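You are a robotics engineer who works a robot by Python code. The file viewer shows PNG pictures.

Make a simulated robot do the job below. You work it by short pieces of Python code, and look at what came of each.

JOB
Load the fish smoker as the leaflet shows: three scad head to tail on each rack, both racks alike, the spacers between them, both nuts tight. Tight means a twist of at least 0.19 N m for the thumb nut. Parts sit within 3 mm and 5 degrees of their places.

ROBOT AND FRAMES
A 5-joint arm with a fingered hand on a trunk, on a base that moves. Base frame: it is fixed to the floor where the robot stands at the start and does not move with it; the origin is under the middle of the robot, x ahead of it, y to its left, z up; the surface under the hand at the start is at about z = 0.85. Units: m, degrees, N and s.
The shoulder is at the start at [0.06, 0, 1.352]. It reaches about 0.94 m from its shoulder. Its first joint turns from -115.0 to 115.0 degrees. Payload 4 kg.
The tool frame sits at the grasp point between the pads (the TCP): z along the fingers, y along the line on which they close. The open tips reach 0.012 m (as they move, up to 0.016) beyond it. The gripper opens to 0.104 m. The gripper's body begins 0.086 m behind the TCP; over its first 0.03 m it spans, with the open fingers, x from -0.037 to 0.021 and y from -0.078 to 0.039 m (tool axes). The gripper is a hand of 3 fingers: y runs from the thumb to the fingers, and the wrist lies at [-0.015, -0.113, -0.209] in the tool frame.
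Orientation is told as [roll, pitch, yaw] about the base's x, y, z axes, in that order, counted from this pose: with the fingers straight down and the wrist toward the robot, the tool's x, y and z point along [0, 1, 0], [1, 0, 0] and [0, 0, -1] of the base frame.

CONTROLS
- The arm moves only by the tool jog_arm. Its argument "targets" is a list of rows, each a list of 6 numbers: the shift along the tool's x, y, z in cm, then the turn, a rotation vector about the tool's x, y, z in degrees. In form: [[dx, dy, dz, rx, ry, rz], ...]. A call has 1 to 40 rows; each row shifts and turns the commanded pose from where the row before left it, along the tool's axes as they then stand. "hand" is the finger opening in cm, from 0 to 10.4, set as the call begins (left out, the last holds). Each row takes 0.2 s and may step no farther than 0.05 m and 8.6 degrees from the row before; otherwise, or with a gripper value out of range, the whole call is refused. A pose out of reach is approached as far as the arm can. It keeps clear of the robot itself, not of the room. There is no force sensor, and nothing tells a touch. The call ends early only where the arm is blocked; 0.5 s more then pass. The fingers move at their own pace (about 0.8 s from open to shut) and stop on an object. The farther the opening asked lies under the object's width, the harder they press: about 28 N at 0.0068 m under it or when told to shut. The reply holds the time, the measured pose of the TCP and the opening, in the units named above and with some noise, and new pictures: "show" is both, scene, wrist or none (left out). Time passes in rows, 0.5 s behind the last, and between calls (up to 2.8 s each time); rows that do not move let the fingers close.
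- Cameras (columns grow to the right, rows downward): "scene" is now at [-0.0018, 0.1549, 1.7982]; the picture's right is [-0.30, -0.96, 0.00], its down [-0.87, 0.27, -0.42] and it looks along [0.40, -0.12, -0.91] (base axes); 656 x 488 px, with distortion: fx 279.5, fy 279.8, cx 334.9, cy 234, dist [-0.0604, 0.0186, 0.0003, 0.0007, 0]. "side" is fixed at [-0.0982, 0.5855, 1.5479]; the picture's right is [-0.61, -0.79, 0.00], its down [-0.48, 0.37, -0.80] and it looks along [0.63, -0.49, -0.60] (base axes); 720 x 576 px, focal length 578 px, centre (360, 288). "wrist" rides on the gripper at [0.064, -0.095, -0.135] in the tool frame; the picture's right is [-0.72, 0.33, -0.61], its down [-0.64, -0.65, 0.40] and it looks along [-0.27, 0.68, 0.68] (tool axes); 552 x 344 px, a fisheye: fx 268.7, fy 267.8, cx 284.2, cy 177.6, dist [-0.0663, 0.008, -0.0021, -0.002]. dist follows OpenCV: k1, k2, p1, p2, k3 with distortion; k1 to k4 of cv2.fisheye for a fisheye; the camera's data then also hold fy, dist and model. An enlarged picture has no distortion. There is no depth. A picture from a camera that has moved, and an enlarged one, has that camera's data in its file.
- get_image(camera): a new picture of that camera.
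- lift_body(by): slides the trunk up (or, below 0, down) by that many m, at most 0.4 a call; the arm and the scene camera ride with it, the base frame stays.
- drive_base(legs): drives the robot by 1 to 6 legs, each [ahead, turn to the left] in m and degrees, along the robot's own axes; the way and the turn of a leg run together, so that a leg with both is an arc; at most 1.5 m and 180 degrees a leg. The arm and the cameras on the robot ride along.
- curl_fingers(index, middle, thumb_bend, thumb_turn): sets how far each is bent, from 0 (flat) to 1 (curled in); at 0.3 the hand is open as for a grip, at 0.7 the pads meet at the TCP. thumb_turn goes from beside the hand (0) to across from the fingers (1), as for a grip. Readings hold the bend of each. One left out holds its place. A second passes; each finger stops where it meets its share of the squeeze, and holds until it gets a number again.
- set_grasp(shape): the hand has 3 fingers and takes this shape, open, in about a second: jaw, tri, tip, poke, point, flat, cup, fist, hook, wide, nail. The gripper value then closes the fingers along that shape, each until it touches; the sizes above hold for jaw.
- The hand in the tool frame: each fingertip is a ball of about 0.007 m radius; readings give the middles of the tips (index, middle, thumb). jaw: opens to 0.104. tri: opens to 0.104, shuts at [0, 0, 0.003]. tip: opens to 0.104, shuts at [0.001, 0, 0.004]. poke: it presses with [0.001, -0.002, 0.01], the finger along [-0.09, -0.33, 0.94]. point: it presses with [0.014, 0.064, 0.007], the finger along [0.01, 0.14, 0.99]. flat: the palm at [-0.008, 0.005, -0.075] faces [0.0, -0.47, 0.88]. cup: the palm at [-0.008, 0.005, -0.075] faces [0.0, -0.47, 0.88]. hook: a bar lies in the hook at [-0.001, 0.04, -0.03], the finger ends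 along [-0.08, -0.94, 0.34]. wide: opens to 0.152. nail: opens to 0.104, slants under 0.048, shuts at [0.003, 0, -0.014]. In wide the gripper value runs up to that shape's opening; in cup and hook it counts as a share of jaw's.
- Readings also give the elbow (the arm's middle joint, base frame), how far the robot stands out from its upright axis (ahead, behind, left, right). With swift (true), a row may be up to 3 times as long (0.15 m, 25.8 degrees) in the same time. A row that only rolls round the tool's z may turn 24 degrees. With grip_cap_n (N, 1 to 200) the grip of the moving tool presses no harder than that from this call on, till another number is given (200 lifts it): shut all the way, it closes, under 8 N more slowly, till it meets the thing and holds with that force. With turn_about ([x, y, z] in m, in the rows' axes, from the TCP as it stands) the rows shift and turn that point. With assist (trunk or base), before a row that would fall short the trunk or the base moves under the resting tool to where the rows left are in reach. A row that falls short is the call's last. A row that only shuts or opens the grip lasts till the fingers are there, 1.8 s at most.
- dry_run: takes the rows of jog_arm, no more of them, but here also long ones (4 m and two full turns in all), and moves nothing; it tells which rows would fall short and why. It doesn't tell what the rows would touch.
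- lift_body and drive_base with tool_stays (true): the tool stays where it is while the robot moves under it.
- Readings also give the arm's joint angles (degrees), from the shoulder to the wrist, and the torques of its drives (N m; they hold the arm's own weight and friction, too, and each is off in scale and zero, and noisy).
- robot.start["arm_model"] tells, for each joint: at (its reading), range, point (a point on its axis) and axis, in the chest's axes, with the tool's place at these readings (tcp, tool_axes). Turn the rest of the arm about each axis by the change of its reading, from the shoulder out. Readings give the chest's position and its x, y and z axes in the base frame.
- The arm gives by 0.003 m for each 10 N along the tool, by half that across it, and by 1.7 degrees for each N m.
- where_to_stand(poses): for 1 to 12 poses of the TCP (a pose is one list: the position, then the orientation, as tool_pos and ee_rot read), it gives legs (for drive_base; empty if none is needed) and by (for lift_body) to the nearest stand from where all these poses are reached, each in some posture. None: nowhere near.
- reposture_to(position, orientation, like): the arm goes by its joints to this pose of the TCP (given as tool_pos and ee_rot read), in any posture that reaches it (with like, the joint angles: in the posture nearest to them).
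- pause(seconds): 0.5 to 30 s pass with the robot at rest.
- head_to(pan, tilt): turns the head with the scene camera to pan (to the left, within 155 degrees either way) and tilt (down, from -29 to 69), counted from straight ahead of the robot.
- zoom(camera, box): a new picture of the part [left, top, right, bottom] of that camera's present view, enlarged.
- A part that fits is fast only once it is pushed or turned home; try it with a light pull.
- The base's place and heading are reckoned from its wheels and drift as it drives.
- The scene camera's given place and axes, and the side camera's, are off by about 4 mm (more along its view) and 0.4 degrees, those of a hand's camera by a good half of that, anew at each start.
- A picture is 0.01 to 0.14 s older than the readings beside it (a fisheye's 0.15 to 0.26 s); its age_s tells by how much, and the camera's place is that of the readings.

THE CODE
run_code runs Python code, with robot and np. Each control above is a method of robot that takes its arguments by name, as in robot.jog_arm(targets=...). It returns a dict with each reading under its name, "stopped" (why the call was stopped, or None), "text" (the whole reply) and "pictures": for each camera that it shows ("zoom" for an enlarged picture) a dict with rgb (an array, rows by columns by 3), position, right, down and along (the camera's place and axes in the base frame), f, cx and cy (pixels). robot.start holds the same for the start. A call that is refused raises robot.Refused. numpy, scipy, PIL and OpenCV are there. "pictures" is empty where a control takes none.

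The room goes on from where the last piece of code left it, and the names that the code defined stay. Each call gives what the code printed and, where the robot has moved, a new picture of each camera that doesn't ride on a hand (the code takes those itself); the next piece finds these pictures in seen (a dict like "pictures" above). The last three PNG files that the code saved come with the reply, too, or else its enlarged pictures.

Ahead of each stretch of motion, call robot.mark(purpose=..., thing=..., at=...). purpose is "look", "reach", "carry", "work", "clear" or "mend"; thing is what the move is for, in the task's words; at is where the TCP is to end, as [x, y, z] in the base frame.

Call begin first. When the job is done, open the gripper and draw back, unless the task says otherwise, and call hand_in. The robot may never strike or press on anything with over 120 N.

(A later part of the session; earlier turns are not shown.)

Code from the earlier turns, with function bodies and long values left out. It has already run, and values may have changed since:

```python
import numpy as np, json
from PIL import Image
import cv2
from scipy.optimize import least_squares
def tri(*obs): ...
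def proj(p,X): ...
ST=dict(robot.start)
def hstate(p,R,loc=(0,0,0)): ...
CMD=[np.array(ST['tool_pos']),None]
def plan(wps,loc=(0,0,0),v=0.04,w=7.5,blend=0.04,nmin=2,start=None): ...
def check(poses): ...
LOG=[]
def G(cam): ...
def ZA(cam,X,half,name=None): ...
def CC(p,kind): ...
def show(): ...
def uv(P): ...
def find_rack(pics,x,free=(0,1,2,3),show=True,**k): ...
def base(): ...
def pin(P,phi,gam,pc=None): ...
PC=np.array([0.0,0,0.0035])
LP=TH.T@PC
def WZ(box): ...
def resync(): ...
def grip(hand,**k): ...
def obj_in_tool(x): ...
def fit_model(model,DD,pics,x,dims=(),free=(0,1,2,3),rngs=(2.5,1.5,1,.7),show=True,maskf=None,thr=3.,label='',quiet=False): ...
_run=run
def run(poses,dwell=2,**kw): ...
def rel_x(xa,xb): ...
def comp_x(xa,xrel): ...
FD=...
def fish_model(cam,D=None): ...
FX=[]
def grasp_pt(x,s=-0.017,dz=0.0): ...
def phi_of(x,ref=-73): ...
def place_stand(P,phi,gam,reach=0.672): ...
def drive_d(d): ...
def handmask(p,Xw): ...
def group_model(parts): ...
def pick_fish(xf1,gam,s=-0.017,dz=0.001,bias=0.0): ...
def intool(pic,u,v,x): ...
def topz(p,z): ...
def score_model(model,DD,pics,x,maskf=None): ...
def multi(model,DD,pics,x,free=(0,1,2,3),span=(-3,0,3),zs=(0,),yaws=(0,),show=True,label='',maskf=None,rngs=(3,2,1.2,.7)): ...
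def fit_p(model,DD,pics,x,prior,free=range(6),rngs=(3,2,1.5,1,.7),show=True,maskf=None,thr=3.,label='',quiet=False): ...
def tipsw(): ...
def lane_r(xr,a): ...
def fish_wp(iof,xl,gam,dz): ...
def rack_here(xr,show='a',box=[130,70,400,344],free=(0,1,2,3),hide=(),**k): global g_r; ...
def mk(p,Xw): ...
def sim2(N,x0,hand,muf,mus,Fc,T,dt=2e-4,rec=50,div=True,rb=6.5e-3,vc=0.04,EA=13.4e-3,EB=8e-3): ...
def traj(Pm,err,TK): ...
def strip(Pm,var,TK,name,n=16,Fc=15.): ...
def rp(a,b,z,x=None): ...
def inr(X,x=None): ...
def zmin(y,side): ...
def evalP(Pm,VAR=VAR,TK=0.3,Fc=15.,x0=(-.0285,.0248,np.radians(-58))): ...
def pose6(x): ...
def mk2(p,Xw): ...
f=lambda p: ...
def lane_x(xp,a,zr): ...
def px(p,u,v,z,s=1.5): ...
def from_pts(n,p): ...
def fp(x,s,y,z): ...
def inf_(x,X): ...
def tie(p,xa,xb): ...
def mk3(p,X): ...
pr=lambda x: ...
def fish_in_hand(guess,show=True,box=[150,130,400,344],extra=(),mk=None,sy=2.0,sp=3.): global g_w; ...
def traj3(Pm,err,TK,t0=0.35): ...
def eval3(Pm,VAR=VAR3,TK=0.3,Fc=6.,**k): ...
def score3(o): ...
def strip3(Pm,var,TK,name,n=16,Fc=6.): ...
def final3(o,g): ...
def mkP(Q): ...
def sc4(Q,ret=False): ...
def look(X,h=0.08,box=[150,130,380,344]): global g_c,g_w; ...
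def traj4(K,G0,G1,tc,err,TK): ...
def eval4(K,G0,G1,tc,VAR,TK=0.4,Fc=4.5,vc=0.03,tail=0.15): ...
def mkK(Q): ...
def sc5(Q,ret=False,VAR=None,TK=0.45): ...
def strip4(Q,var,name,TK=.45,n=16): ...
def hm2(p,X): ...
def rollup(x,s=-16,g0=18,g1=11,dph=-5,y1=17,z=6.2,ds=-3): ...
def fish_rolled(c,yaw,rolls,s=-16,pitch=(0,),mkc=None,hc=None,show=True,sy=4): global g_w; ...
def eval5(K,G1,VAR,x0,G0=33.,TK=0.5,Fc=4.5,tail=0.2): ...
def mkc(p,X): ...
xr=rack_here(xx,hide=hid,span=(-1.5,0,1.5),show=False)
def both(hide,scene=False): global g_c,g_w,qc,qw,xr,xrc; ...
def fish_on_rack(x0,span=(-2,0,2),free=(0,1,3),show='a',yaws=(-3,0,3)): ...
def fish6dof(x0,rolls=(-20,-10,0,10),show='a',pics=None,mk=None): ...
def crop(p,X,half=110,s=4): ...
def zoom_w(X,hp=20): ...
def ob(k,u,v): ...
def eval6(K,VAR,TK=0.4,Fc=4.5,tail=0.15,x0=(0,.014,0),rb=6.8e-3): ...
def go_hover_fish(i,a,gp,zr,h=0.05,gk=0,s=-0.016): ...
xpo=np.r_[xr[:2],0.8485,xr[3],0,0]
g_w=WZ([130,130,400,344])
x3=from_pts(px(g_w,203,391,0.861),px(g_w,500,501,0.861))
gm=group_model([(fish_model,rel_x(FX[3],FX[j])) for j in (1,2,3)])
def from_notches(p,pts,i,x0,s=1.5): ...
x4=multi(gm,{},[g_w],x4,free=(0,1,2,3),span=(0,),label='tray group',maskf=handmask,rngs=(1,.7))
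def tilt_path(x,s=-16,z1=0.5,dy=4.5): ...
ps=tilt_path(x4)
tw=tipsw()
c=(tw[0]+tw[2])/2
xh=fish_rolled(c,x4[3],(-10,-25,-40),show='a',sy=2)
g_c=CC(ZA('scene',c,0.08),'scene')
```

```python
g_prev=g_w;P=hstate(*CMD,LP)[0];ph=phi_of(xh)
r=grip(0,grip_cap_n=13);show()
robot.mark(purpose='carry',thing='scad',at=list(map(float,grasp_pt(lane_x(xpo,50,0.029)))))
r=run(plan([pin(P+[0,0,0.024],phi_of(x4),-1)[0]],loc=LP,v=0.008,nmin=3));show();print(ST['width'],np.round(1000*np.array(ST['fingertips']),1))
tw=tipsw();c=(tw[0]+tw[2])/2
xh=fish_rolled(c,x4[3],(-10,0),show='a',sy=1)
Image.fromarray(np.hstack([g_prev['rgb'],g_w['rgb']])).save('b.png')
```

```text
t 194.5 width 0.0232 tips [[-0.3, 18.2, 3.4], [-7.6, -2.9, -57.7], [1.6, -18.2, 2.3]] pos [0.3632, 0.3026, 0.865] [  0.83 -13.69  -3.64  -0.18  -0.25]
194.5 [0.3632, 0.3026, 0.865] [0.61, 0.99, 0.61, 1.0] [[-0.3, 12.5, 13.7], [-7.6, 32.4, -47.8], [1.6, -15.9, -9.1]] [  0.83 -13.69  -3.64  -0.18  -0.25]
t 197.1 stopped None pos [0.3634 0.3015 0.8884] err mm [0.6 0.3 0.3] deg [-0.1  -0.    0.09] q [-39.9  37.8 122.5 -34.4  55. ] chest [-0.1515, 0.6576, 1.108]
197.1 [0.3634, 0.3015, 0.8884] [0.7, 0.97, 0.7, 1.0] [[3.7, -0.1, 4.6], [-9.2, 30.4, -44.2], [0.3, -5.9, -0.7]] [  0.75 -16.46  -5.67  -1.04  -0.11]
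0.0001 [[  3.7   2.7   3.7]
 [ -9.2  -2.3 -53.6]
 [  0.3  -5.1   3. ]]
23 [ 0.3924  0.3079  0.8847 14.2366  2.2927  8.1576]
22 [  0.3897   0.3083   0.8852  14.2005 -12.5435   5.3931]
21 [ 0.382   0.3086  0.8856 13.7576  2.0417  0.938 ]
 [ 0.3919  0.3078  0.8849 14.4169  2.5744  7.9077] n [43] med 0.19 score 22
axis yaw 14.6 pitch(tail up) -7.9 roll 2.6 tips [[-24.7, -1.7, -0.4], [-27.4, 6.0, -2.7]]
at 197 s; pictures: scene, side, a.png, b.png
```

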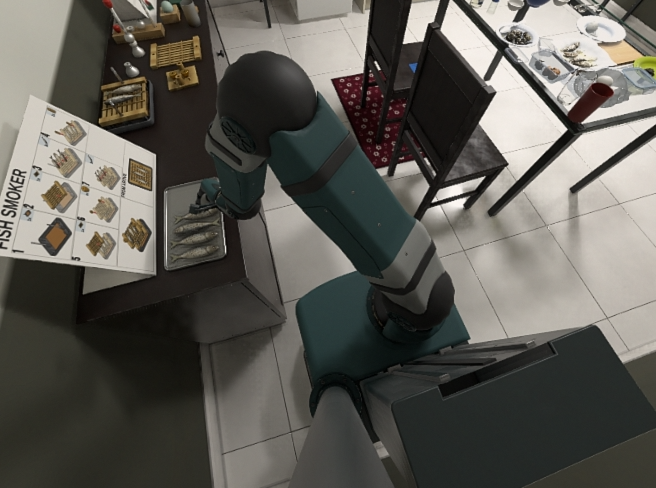

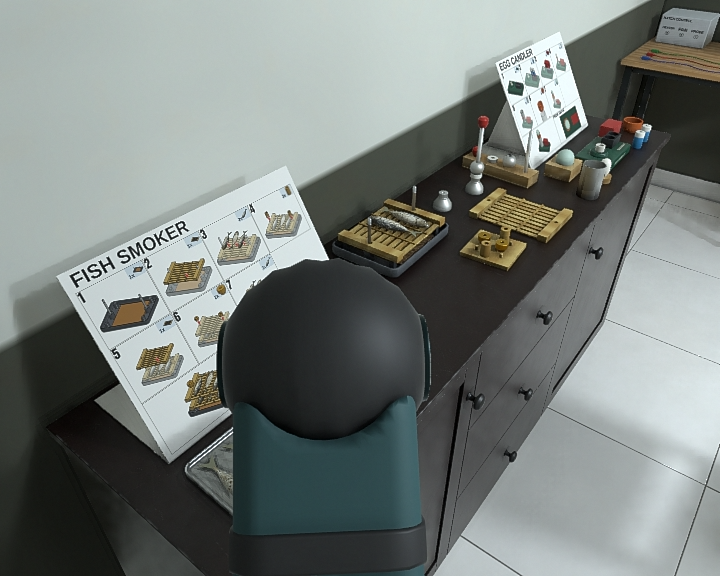

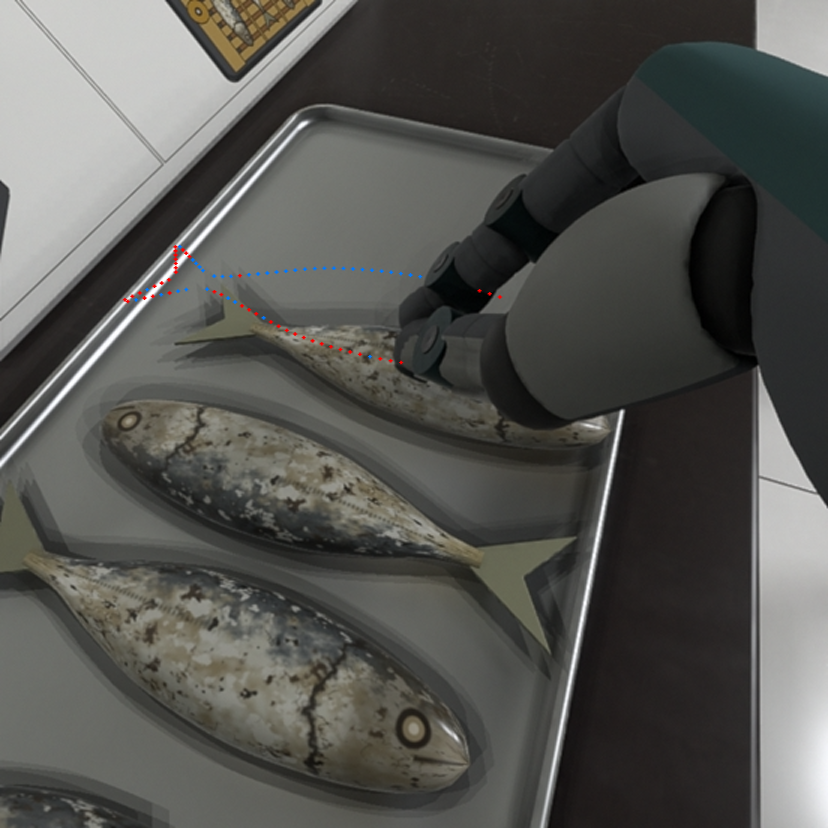

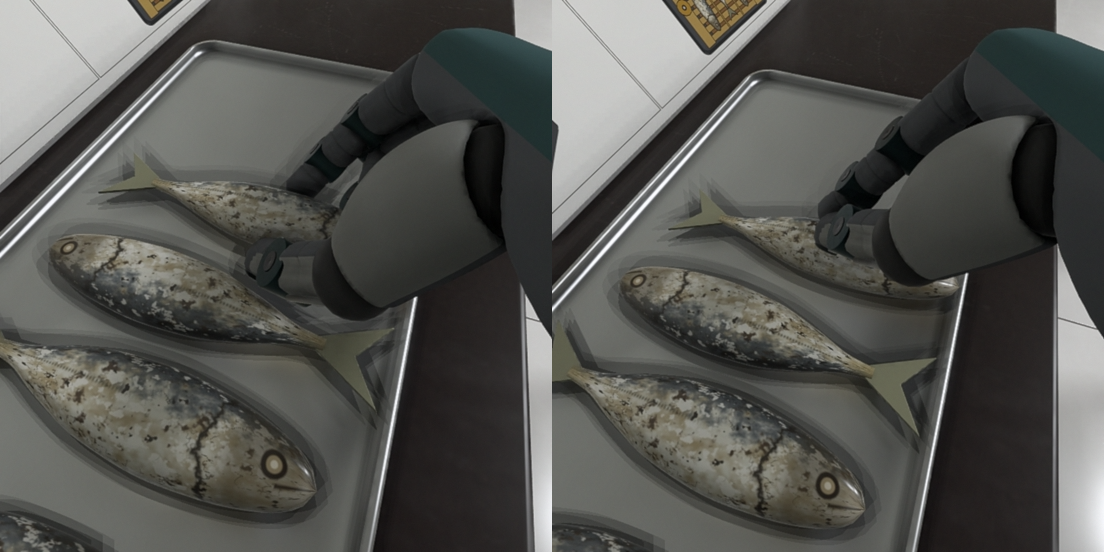

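```python
g_w=WZ([130,130,400,344])
gm=group_model([(fish_model,rel_x(FX[2],FX[j])) for j in (1,2)])
x3=multi(gm,{},[g_w],comp_x(x4,rel_x(FX[3],FX[2])),free=(0,1,2,3),span=(-1,0,1),label='fish 2,3',maskf=handmask,rngs=(1.5,1,.7),show=False)
gx=x4.copy();gx[:3]=fp(x4,-5,0,0);gx[2]=x3[2]+0.0003
def hm4(p,X):
    s=inf_(gx,X);return (s[:,0]>5)|(s[:,1]>0)
x4n=multi(fish_model,FD,[g_w],gx,free=(0,1,3),span=(-3,-1.5,0,1.5,3),yaws=(-3,-1.5,0,1.5),label='fish4',maskf=hm4,rngs=(1.2,.7));print(rel_x(x4,x4n),rel_x(x4n,x3))
```

```text
fish 2,3 877 [   0.3727    0.3443    0.857  -166.9327    0.        0.    ] n [193] med 0.23 score 96 {}
fish4 362 [ 0.3812  0.3033  0.8573 13.6472  0.      0.    ] n [84] med 0.25 score 41 {}
[-0.     -0.0025 -0.0037 -0.6669  0.      0.    ] [  0.0015   0.0418  -0.0003 179.42     0.       0.    ]
at 197 s; pictures: a.png
```

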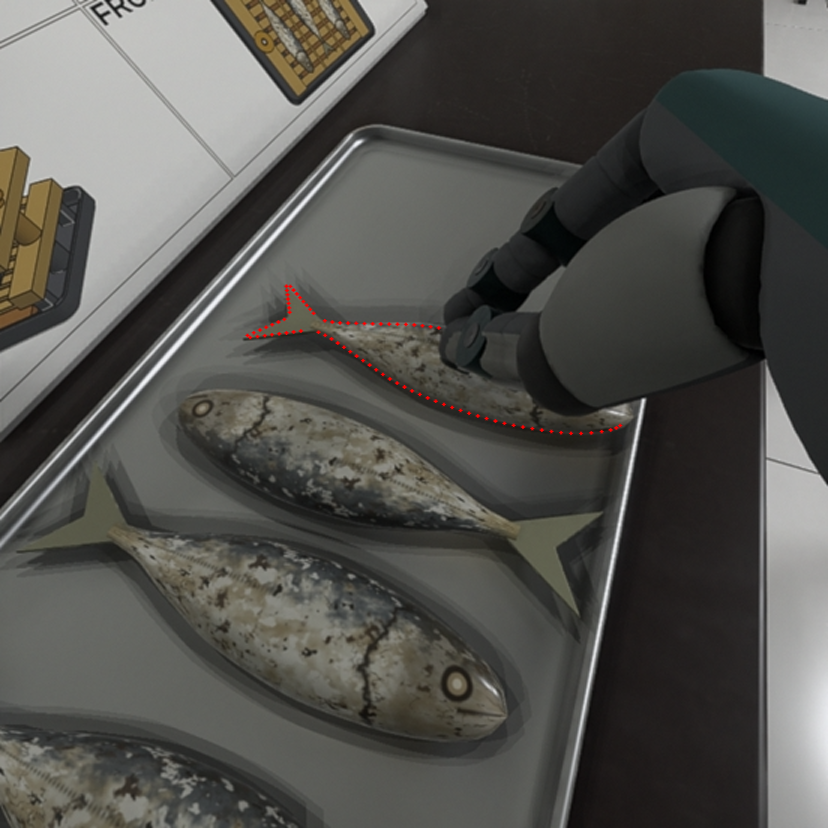

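```python
for z in(0.857,0.859,0.861,0.863):
    x=comp_x(x4,rel_x(FX[3],FX[2]));x[2]=z
    x=multi(gm,{},[g_w],x,free=(0,1,3),span=(-2,0,2),label='z%.3f'%z,maskf=handmask,rngs=(1.5,1,.7),show='a' if z==0.857 else 'b' if z==0.861 else False)
for j in(1,2): fit_model(fish_model,FD,[g_w],comp_x(x3,rel_x(FX[2],FX[j])),free=(0,1,2,3),rngs=(1,.7),show=False,label='fish %d'%(j+1))
print([f[2] for f in FX])
```

```text
z0.857 761 [   0.3723    0.3454    0.857  -165.8158    0.        0.    ] n [189] med 0.32 score 78 {}
z0.859 919 [   0.3729    0.3452    0.859  -166.8148    0.        0.    ] n [210] med 0.27 score 95 {}
z0.861 1147 [   0.3724    0.3457    0.861  -166.9339    0.        0.    ] n [217] med 0.21 score 120 {}
z0.863 837 [   0.371     0.3456    0.863  -166.734     0.        0.    ] n [203] med 0.23 score 103 {}
fish 2 [ 0.3744  0.3813  0.8569 13.1622  0.      0.    ] n [89] med 0.31 score 39 {}
fish 3 [   0.3725    0.3451    0.8594 -166.8517    0.        0.    ] n [105] med 0.14 score 65 {}
[np.float64(0.8613425529474512), np.float64(0.8619932319580471), np.float64(0.8614418636879326), np.float64(0.8619572146096726), np.float64(0.8615841621445371), np.float64(0.8623235024719571)]
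at 197 s; pictures: a.png, b.png
```

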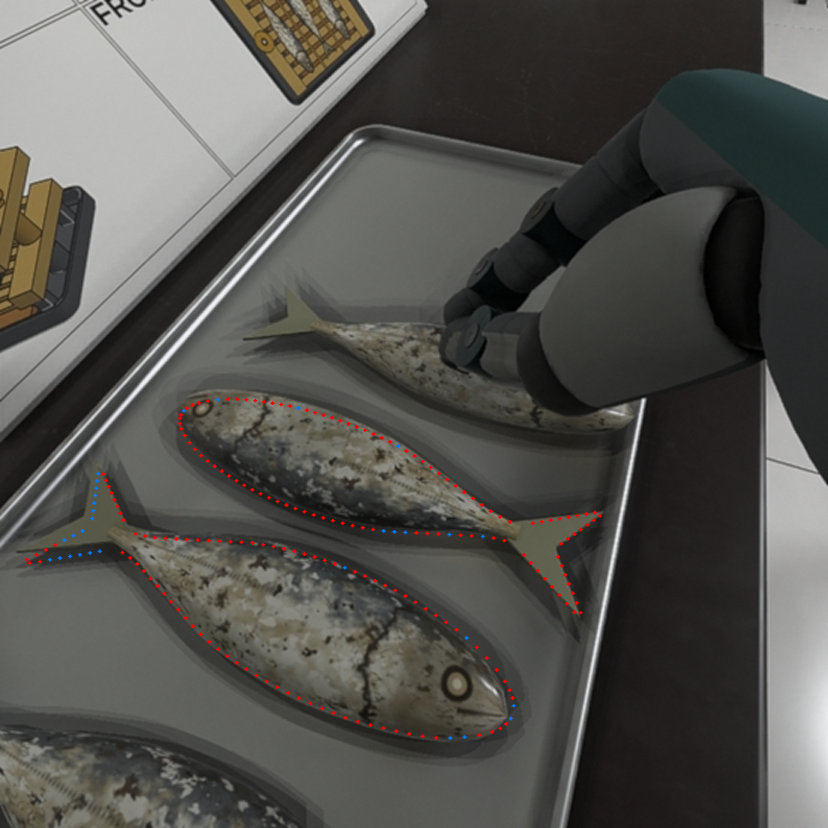

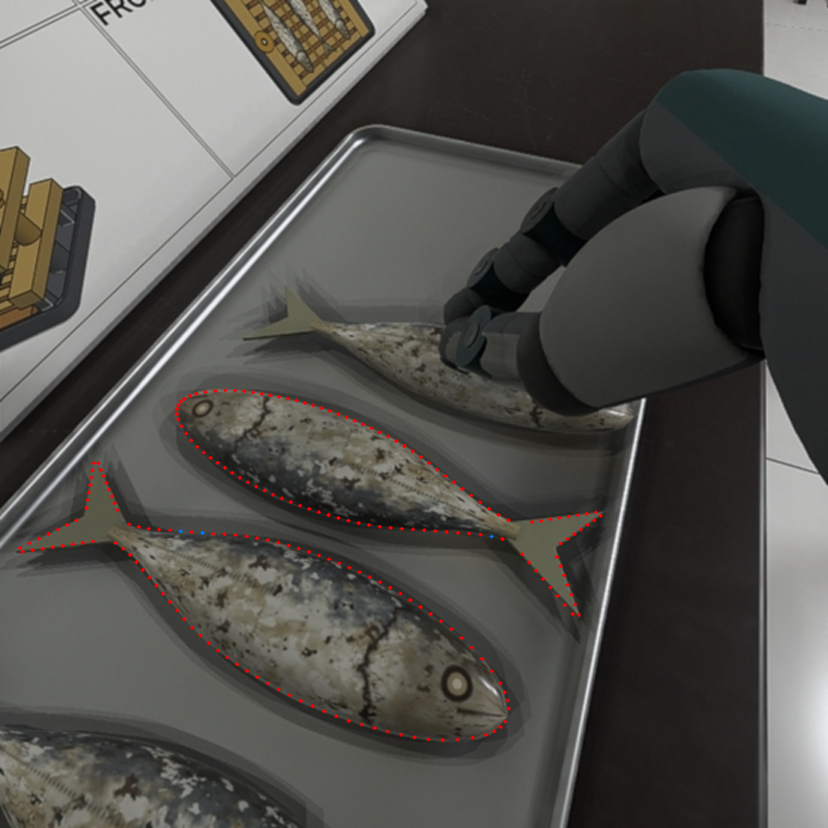

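```python
gx=x4.copy();gx[:3]=fp(x4,-2,-1,0)
x4=multi(fish_model,FD,[g_w],gx,free=(0,1,3),span=(-3,-1.5,0,1.5,3),yaws=(-3,-1.5,0,1.5),label='fish4',maskf=hm4,rngs=(1.2,.7),show='c')
def tilt_path(x,s=-17,z1=0.6,y0=-6,dy=7,g0=11):
    ph=phi_of(x);sg=1 if abs((x[3]-15+180)%360-180)<90 else -1
    f=lambda y,z,g,dp=0:pin(fp(x,s,sg*y,z),ph+dp,g)[0]
    ps=plan([f(y0,19,g0,-4)],loc=LP,v=0.02,nmin=2);ps+=plan([f(y0,5,g0,-4),f(y0+dy,z1,-1)],loc=LP,v=0.004,blend=0.002,start=ps[-1],w=4);return ps
ps=tilt_path(x4);check(ps)
robot.mark(purpose='mend',thing='scad',at=list(map(float,ps[-1][0])))
r=run(ps,hand=1.75,grip_cap_n=5);show();print(ST['width'],inf_(x4,tipsw())[[0,2]])
tw=tipsw();c=(tw[0]+tw[2])/2
xh=fish_rolled(c,x4[3],(-10,-25,-40),show='a',sy=2)
g_c=CC(ZA('scene',c,0.08),'scene');Image.fromarray(cv2.resize(g_c['rgb'],None,fx=1.3,fy=1.3,interpolation=cv2.INTER_CUBIC)).save('b.png')
```

```text
fish4 395 [ 0.3789  0.3047  0.861  14.1259  0.      0.    ] n [80] med 0.20 score 45 {}
n 13 reach 0.403..0.436 roll [-56. -55.] az [-35. -35.]
t 200.6 stopped None pos [0.3597 0.3027 0.866 ] err mm [-0.2  1.7  1.8] deg [-0.04  0.15  0.17] q [-39.8  41.3 122.  -37.4  55.2] chest [-0.1519, 0.6577, 1.108]
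200.6 [0.3597, 0.3027, 0.866] [0.64, 0.97, 0.64, 1.0] [[-0.3, 8.4, 12.2], [-9.2, 30.4, -44.2], [-0.1, -11.8, -6.5]] [  0.02 -15.44  -4.43  -0.53  -0.18]
0.0161 [[-16.4 -13.1  -0.2]
 [-18.1  14.3   1.5]]
33 [  0.3797   0.3028   0.8641  11.1288 -18.3656  -3.0871]
32 [  0.3763   0.306    0.8622  13.7258 -32.9877  -4.3458]
31 [  0.3796   0.3061   0.862   12.0771 -31.9037  -1.8005]
 [  0.3787   0.303    0.8644  11.5176 -23.1023  -4.8624] n [56] med 0.15 score 35
axis yaw 12.5 pitch(tail up) 4.7 roll -23.2 tips [[-15.8, -12.0, -2.4], [-18.1, 15.4, -0.5]]
at 201 s; pictures: scene, side, c.png, a.png, b.png
```

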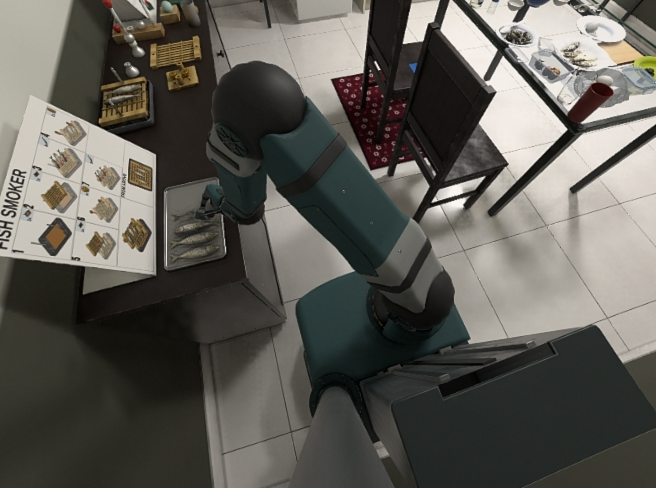

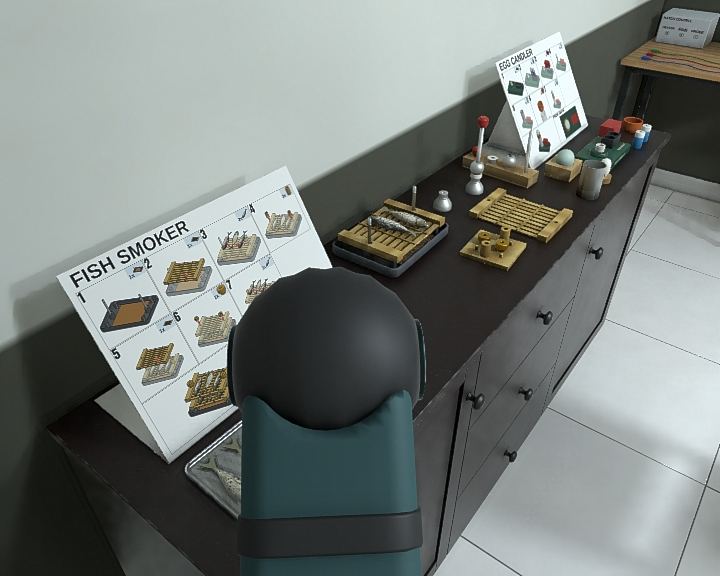

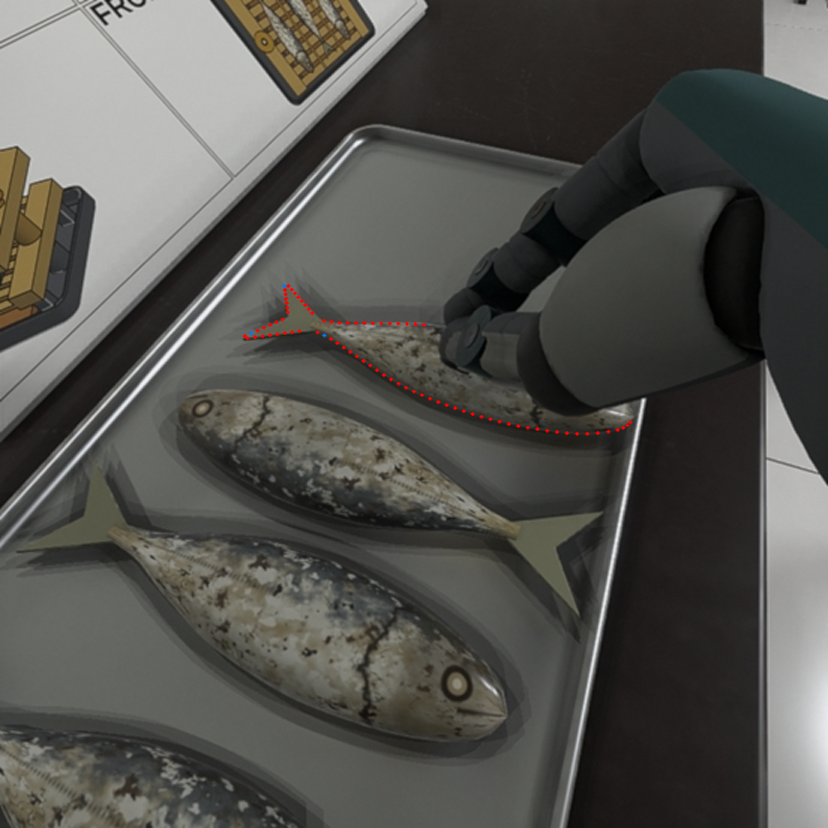

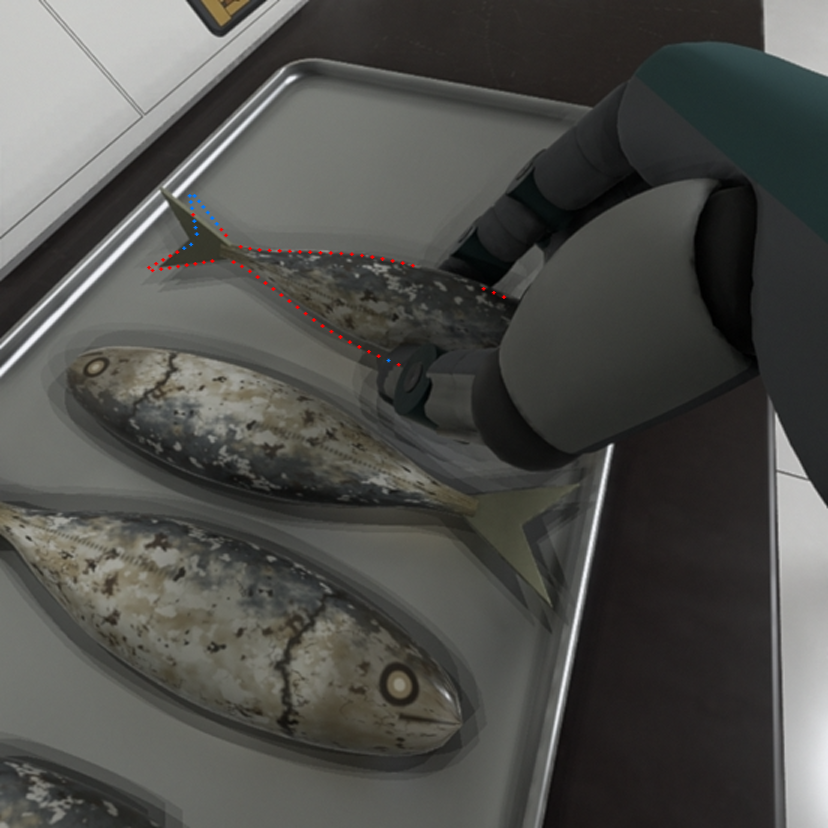

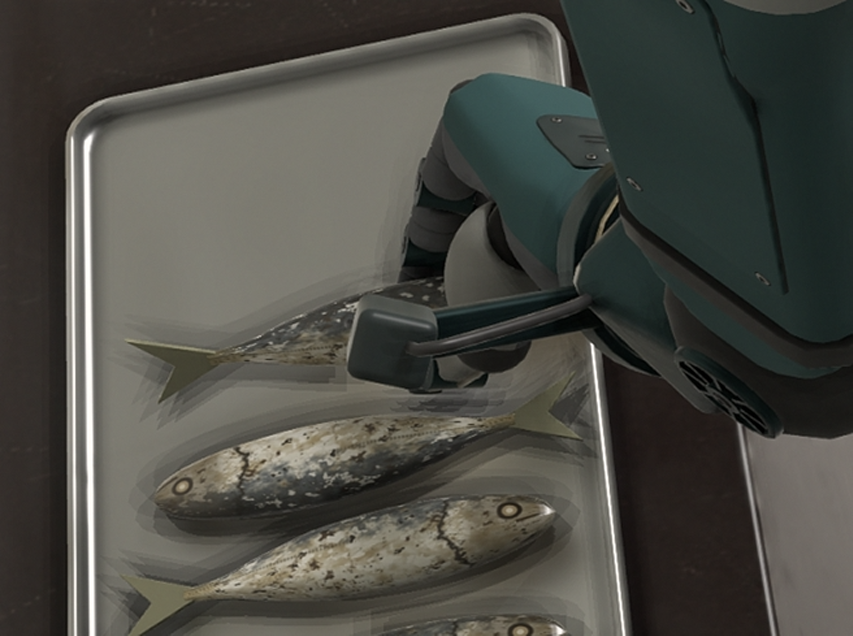

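```python
import inspect
print(x4,CMD[0],np.round(1000*np.array(ST['fingertips']),1),PC,LP)
```

```text
[ 0.3789  0.3047  0.861  14.1259  0.      0.    ] [0.3599 0.301  0.8642] [[ -0.3  14.1   4.7]
 [ -9.2  -2.3 -53.6]
 [ -0.1 -13.3   1.9]] [0.     0.     0.0035] [ 0.     -0.0021  0.0028]
at 201 s; pictures: none, as the robot has not moved
```

```python
look(x4[:3],0.08)
p=G('scene');Image.fromarray(cv2.resize(p['rgb'],None,fx=1.5,fy=1.5,interpolation=cv2.INTER_CUBIC)).save('c.png')
print(inf_(x4,tipsw()))
```

```text
[[-16.4 -13.1  -0.2]
 [-61.9   3.9  36.9]
 [-18.1  14.3   1.5]]
at 201 s; pictures: a.png, b.png, c.png
```

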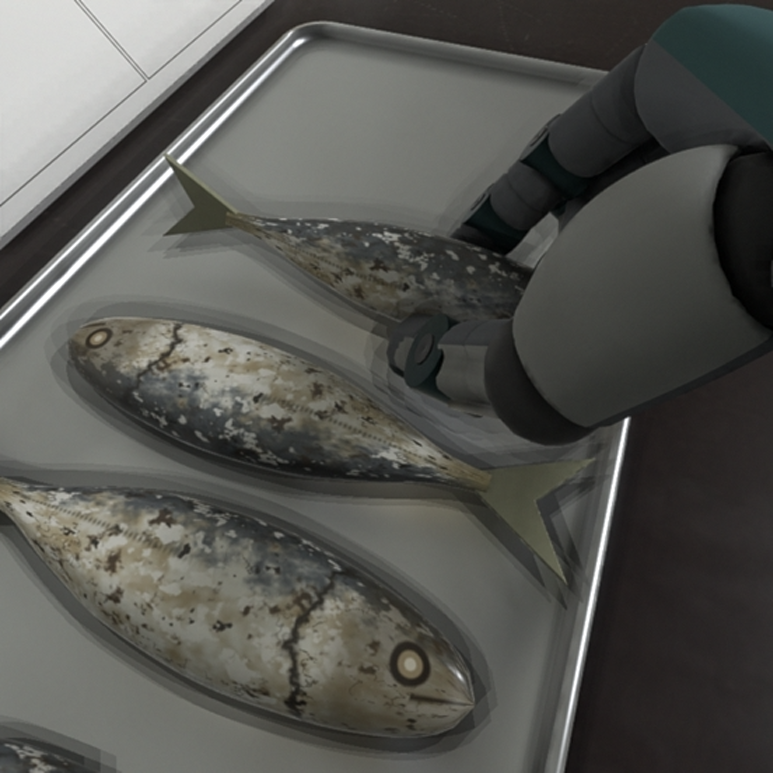

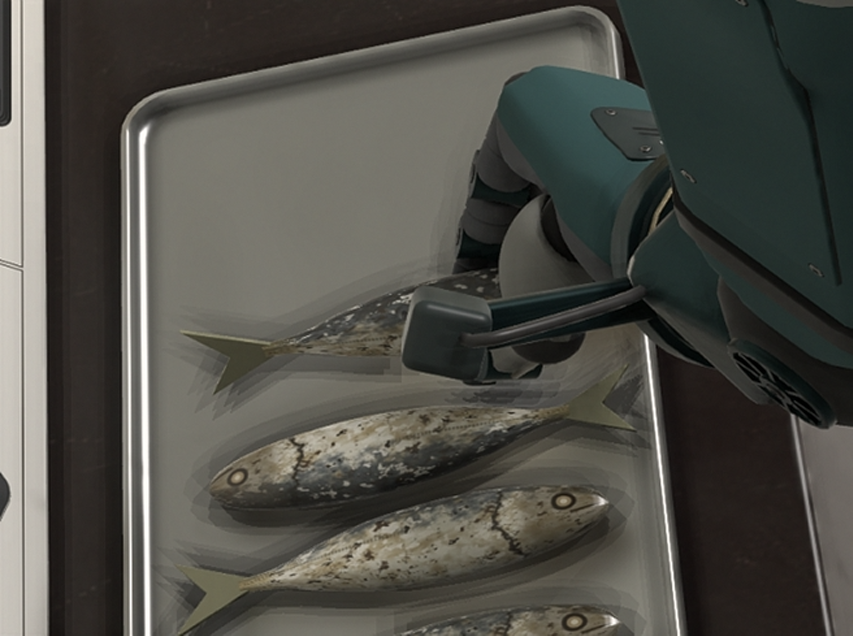

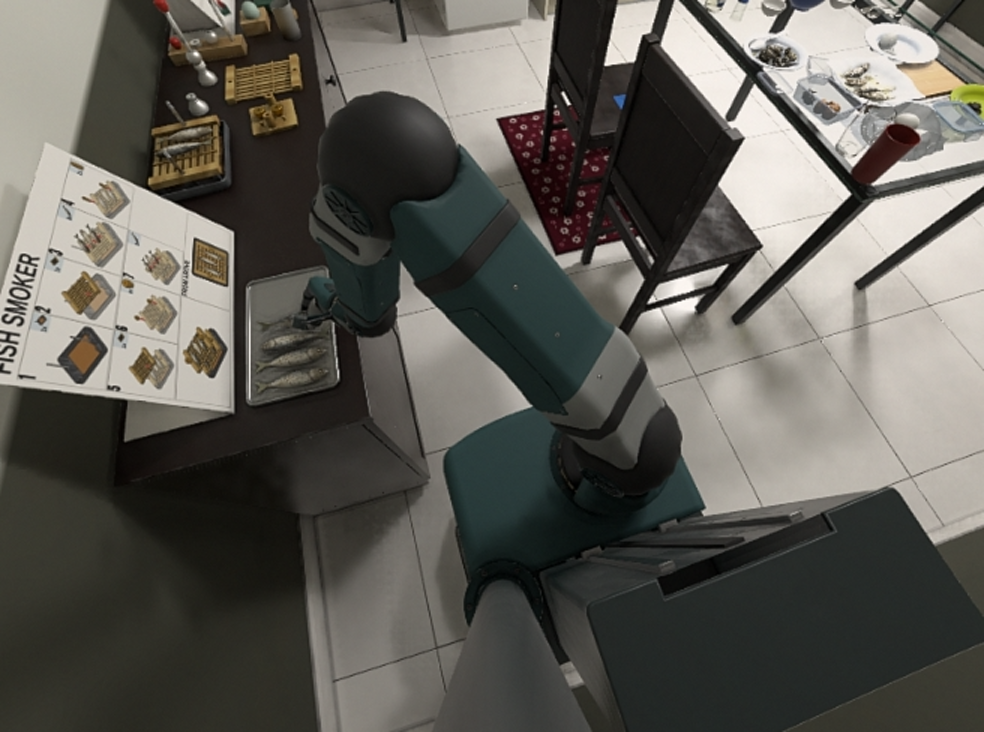

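```python
print(FD)
tw=tipsw();c=(tw[0]+tw[2])/2
# tail tips triangulated
w=[(168/1.4,155/1.4),(165/1.4,236/1.4),(233/1.4,218/1.4)];s=[(181/1.3,331/1.3),(217/1.3,395/1.3),(270/1.3,347/1.3)]
for a,b in zip(w,s):
    X=tri([(g_w,*a),(g_c,*b)]) if False else None
```

```text
{'k': 0.6, 'w2': 6.0, 'w3': 9.8, 'w4': 11.7, 'w5': 13.0, 'w6': 13.4, 'w7': 13.2, 'w8': 12.4, 'w9': 10.8, 'w10': 8.1, 'w11': 5.3, 'w12': 2.8, 'tx': 67.8, 'ty': 14.1, 'tn': 56.3, 'n0': -66.0}
at 201 s; pictures: none, as the robot has not moved
```

```python
for a,b in zip(w,s):
    X,e=tri((g_w,*a),(g_c,*b));print(inf_(x4,X),round(e*1000,1))
xq=fish_rolled(c+[0,0,0.002],14,(-40,-50,-60,-75),s=-17,pitch=(-5,0),show='a')
```

```text
[68.8 -9.1 18.2] 1.2
[70.7  1.3 -5.9] 1.0
[49.6 -6.2  2. ] 0.5
44 [  0.3777   0.304    0.8666  10.2045 -67.772   -8.2387]
44 [  0.3777   0.3041   0.8666  10.2027 -67.7667  -8.2302]
42 [  0.3801   0.3049   0.8654   8.8294 -68.0793  -5.9953]
 [  0.3773   0.304    0.8668  10.3341 -67.2047  -8.5345] n [70] med 0.14 score 47
axis yaw 14.8 pitch(tail up) 6.7 roll -67.6 tips [[-15.5, -12.7, -4.2], [-16.7, 14.8, -2.3]]
at 201 s; pictures: a.png
```

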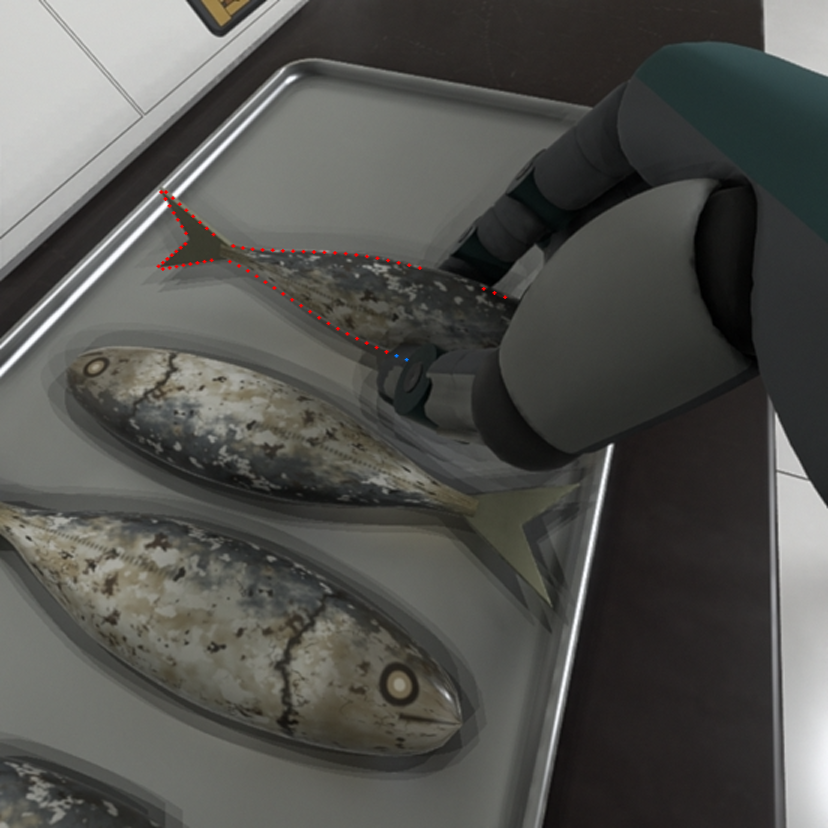

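```python
print({k:v for k,v in ST.items() if k not in('pictures','text')})
print(type(LOG),len(LOG));
for l in LOG[-14:]:
    try: print(l['time_s'],l.get('width'),np.round(1000*np.linalg.norm(np.array(l['fingertips'])[0]-np.array(l['fingertips'])[2]),1),l['bend'])
    except Exception as e: print(str(l)[:200])
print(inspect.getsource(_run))
```

```text
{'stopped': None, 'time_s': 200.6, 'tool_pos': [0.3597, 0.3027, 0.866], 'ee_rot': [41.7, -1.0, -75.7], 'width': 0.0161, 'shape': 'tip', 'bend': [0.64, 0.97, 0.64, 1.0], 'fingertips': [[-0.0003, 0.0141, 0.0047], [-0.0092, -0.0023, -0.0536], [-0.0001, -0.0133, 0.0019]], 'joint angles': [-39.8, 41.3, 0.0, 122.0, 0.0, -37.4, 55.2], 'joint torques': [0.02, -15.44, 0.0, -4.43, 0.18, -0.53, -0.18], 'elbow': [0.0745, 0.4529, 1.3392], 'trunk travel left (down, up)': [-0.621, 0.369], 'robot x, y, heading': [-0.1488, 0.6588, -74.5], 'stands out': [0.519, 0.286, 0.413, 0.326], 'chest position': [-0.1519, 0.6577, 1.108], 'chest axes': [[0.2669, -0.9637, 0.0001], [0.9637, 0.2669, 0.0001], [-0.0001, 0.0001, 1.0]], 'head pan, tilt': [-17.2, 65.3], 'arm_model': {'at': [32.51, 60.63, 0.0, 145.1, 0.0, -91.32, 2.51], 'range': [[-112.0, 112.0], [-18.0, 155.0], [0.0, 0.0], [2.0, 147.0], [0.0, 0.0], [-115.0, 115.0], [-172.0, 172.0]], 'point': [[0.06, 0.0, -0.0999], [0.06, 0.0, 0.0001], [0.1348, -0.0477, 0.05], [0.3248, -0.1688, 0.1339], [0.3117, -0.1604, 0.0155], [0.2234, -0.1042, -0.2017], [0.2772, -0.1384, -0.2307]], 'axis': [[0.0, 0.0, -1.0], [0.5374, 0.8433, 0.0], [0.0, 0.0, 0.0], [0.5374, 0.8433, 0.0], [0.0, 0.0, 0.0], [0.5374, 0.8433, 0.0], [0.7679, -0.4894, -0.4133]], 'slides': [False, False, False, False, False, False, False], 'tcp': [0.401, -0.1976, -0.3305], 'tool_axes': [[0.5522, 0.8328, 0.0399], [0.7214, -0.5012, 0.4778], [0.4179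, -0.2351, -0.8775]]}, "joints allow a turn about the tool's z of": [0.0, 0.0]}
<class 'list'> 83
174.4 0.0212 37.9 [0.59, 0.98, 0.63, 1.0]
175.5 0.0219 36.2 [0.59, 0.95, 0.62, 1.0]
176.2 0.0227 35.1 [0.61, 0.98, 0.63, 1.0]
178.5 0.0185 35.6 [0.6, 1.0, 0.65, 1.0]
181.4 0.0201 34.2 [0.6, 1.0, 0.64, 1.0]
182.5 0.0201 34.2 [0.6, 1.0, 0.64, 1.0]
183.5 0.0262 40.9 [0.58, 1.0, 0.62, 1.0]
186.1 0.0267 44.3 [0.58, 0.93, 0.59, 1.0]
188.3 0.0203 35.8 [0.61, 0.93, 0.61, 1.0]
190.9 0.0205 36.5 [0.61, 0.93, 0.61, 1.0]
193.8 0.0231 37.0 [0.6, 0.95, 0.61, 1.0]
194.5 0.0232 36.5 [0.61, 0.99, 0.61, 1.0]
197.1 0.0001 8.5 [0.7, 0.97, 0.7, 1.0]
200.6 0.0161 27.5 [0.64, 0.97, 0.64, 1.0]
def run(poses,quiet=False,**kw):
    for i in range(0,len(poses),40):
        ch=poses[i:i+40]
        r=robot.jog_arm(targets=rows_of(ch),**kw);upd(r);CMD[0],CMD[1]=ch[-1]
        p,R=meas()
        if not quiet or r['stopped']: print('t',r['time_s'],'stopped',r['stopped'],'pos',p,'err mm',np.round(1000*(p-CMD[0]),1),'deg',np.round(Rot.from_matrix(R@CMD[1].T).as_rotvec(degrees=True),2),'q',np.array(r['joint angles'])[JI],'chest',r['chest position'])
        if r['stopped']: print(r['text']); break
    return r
at 201 s; pictures: none, as the robot has not moved
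```

```python
Pc=CMD[0]+CMD[1]@PC;print(Pc)
ph4=phi_of(x4)
wp,tau,inf=pin(Pc+[0,0,0.0035]+pose6(x4)[1]@np.array([0,-0.0008,0]),ph4,6);print(tau,inf)
robot.mark(purpose='mend',thing='scad',at=list(map(float,wp[0])))
ps=plan([wp],loc=LP,v=0.002,w=3);check(ps)
run(ps,dwell=0)
grip(0,grip_cap_n=8)
tw=tipsw();c=(tw[0]+tw[2])/2
xq=fish_rolled(c,14,(-60,-75,-90),s=-17,pitch=(-5,0),show='a')
```

```text
[0.3621 0.3015 0.8616]
35.27408322317053 {'az': np.float64(-34.862732551557), 'roll': np.float64(-54.80043450734366), 'lat': np.float64(1.3734281728144912e-14), 'reach': np.float64(0.4243229267345081)}
n 6 reach 0.405..0.424 roll [-55. -55.] az [-35. -35.]
t 202.3 stopped None pos [0.3591 0.3012 0.8682] err mm [-1.4  1.3  0.3] deg [ 0.01 -0.02 -0.03] q [-39.8  38.5 117.8 -21.1  54.9] chest [-0.1516, 0.6576, 1.108]
t 203.0 width 0.0152 tips [[0.8, 13.2, 4.3], [-8.1, -2.8, -52.0], [0.0, -13.8, 3.2]] pos [0.3593, 0.3012, 0.868] [  0.66 -16.63  -6.27  -1.05  -0.07]
49 [  0.3778   0.3041   0.8656  17.5302 -77.7327   2.0231]
46 [  0.3787   0.3045   0.8652  17.5728 -75.4167   3.0825]
44 [  0.3772   0.3053   0.8652  15.8615 -78.8278   1.2649]
 [  0.3778   0.304    0.8655  17.5469 -77.8322   1.8793] n [70] med 0.11 score 50
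axis yaw 16.5 pitch(tail up) -1.4 roll -77.9 tips [[-15.1, -11.9, -2.3], [-15.4, 14.9, 0.9]]
at 203 s; pictures: scene, side, a.png
```

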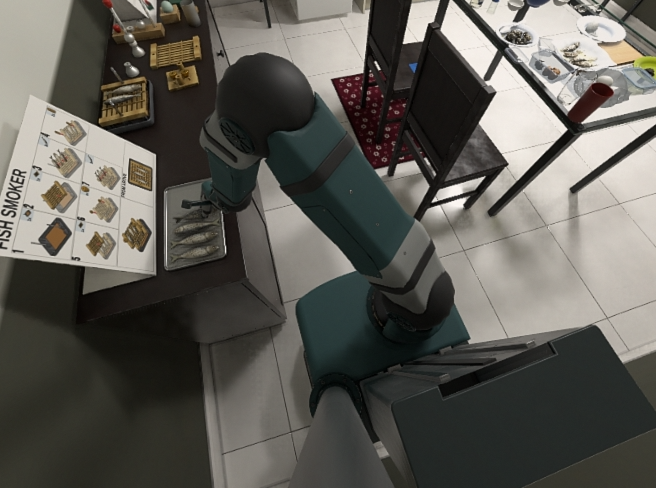

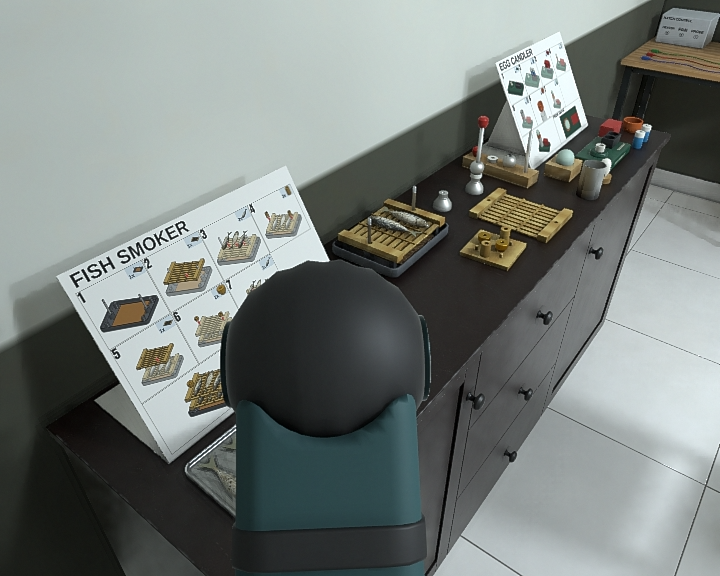

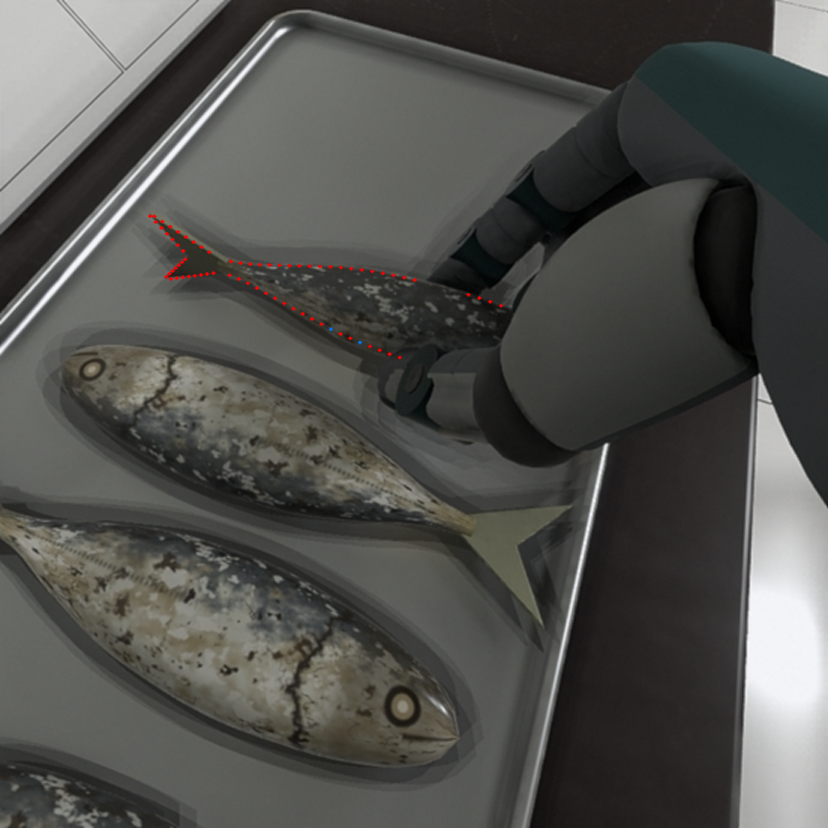

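```python
iof=obj_in_tool(xq)
xl=lane_x(xpo,50,0.029);Pl=grasp_pt(xl,-0.0155,0.0053)
d,tau=place_stand(Pl,phi_of(xl),7,0.676);print(d,tau,base(),uv(Pl),phi_of(xl))
Pc=CMD[0]+CMD[1]@PC
wp,tau,inf=pin(Pc+[0,0,0.024],ph4,6)
robot.mark(purpose='carry',thing='scad',at=list(map(float,Pl)))
ps=plan([wp],loc=LP,v=0.01,w=3);check(ps)
run(ps,dwell=0)
tw=tipsw();c=(tw[0]+tw[2])/2
xq=fish_rolled(c,16,(-70,-85),s=-15,pitch=(-5,0,5),show='a')
```

```text
0.3230423973862096 36.22814846113249 [  0.0209   0.6751 -74.5   ] [ 0.6453 -0.2706] -72.6787938530714
n 5 reach 0.421..0.423 roll [-55. -55.] az [-35. -35.]
t 204.4 stopped None pos [0.3611 0.3009 0.8913] err mm [ 0.6  1.  -0.6] deg [-0.04 -0.26 -0.05] q [-39.7  34.9 118.4 -18.1  54.9] chest [-0.1515, 0.6576, 1.108]
49 [  0.3775   0.304    0.8896  19.3476 -79.3785   1.5514]
49 [  0.3776   0.304    0.8897  19.4564 -79.8582   1.7306]
48 [  0.3775   0.304    0.8896  19.3568 -79.266    1.495 ]
 [  0.3774   0.304    0.8897  19.3654 -79.7677   1.5182] n [68] med 0.09 score 50
axis yaw 18.5 pitch(tail up) -1.1 roll -79.8 tips [[-15.2, -11.5, -2.4], [-14.5, 15.3, 0.9]]
at 204 s; pictures: scene, side, a.png
```

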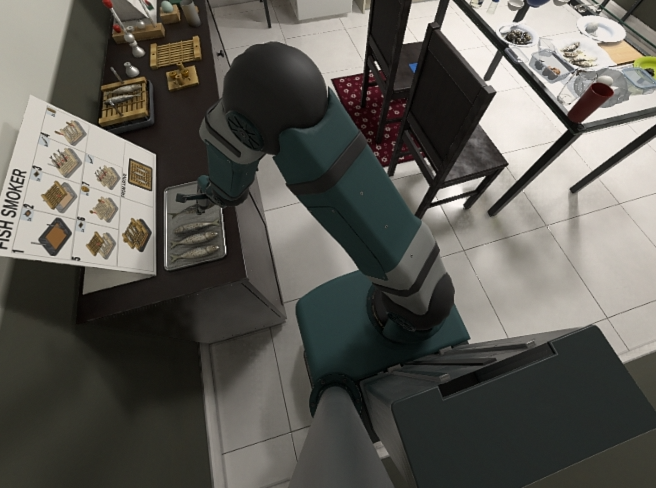

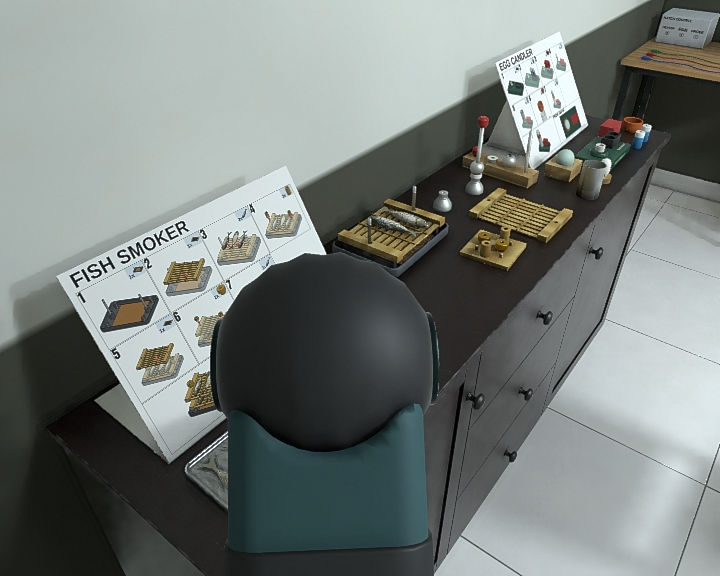

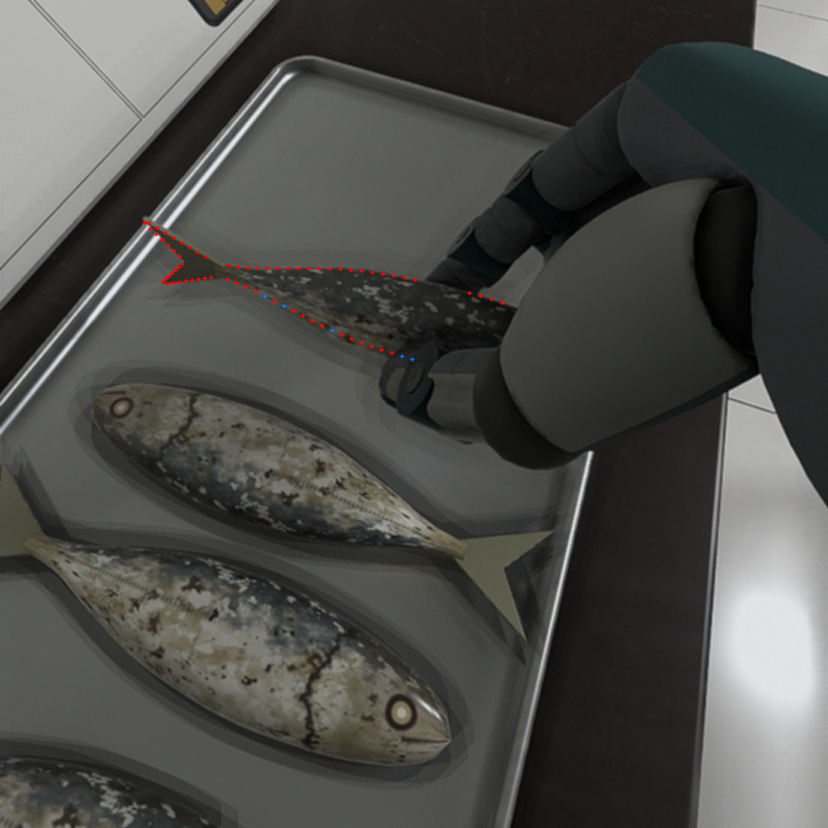

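```python
drive_d(0.312);resync()
tw=tipsw();c=(tw[0]+tw[2])/2
xq=fish_rolled(c,19,(-70,-85),s=-15,pitch=(-5,0,5),show='a')
g1=CC(ZA('scene',xr[:3],0.14),'scene');g2=CC(ZA('side',xr[:3],0.14),'side') if False else None
xr_new=find_rack([g1],xr,free=(0,1,3),show='b');print(xr,xr_new,inr(xr_new[:3]))
```

```text
t 214.5 stopped None base u,v,heading [  0.0208   0.3621 -72.2   ] shoulder [0.024  0.3035] tool [0.4531, 0.0181, 0.8919] err [-0.7 -0.3 -0.9]
resync [-0.9 -0.2 -0.8] [-0.08 -0.09 -0.03]
46 [  0.4682   0.0237   0.8897  18.3891 -77.8028  -1.009 ]
46 [  0.4709   0.0235   0.8891  19.0369 -70.7467   3.0062]
46 [  0.4712   0.0233   0.8895  19.6953 -67.4999   3.4127]
 [  0.4684   0.0237   0.8897  18.4989 -77.488   -0.7751] n [70] med 0.14 score 47
axis yaw 18.9 pitch(tail up) 0.6 roll -77.5 tips [[-14.3, -13.9, -1.6], [-13.9, 13.7, 1.3]]
score 167 rack [  0.7173  -0.1497   0.8797 106.7333  -0.       0.    ] n [283] med res mm 0.21 {}
[  0.7222  -0.1435   0.8797 107.3212  -0.       0.    ] [  0.7173  -0.1497   0.8797 106.7333  -0.       0.    ] [-4.5  6.5  0. ]
at 214 s; pictures: scene, side, a.png
```

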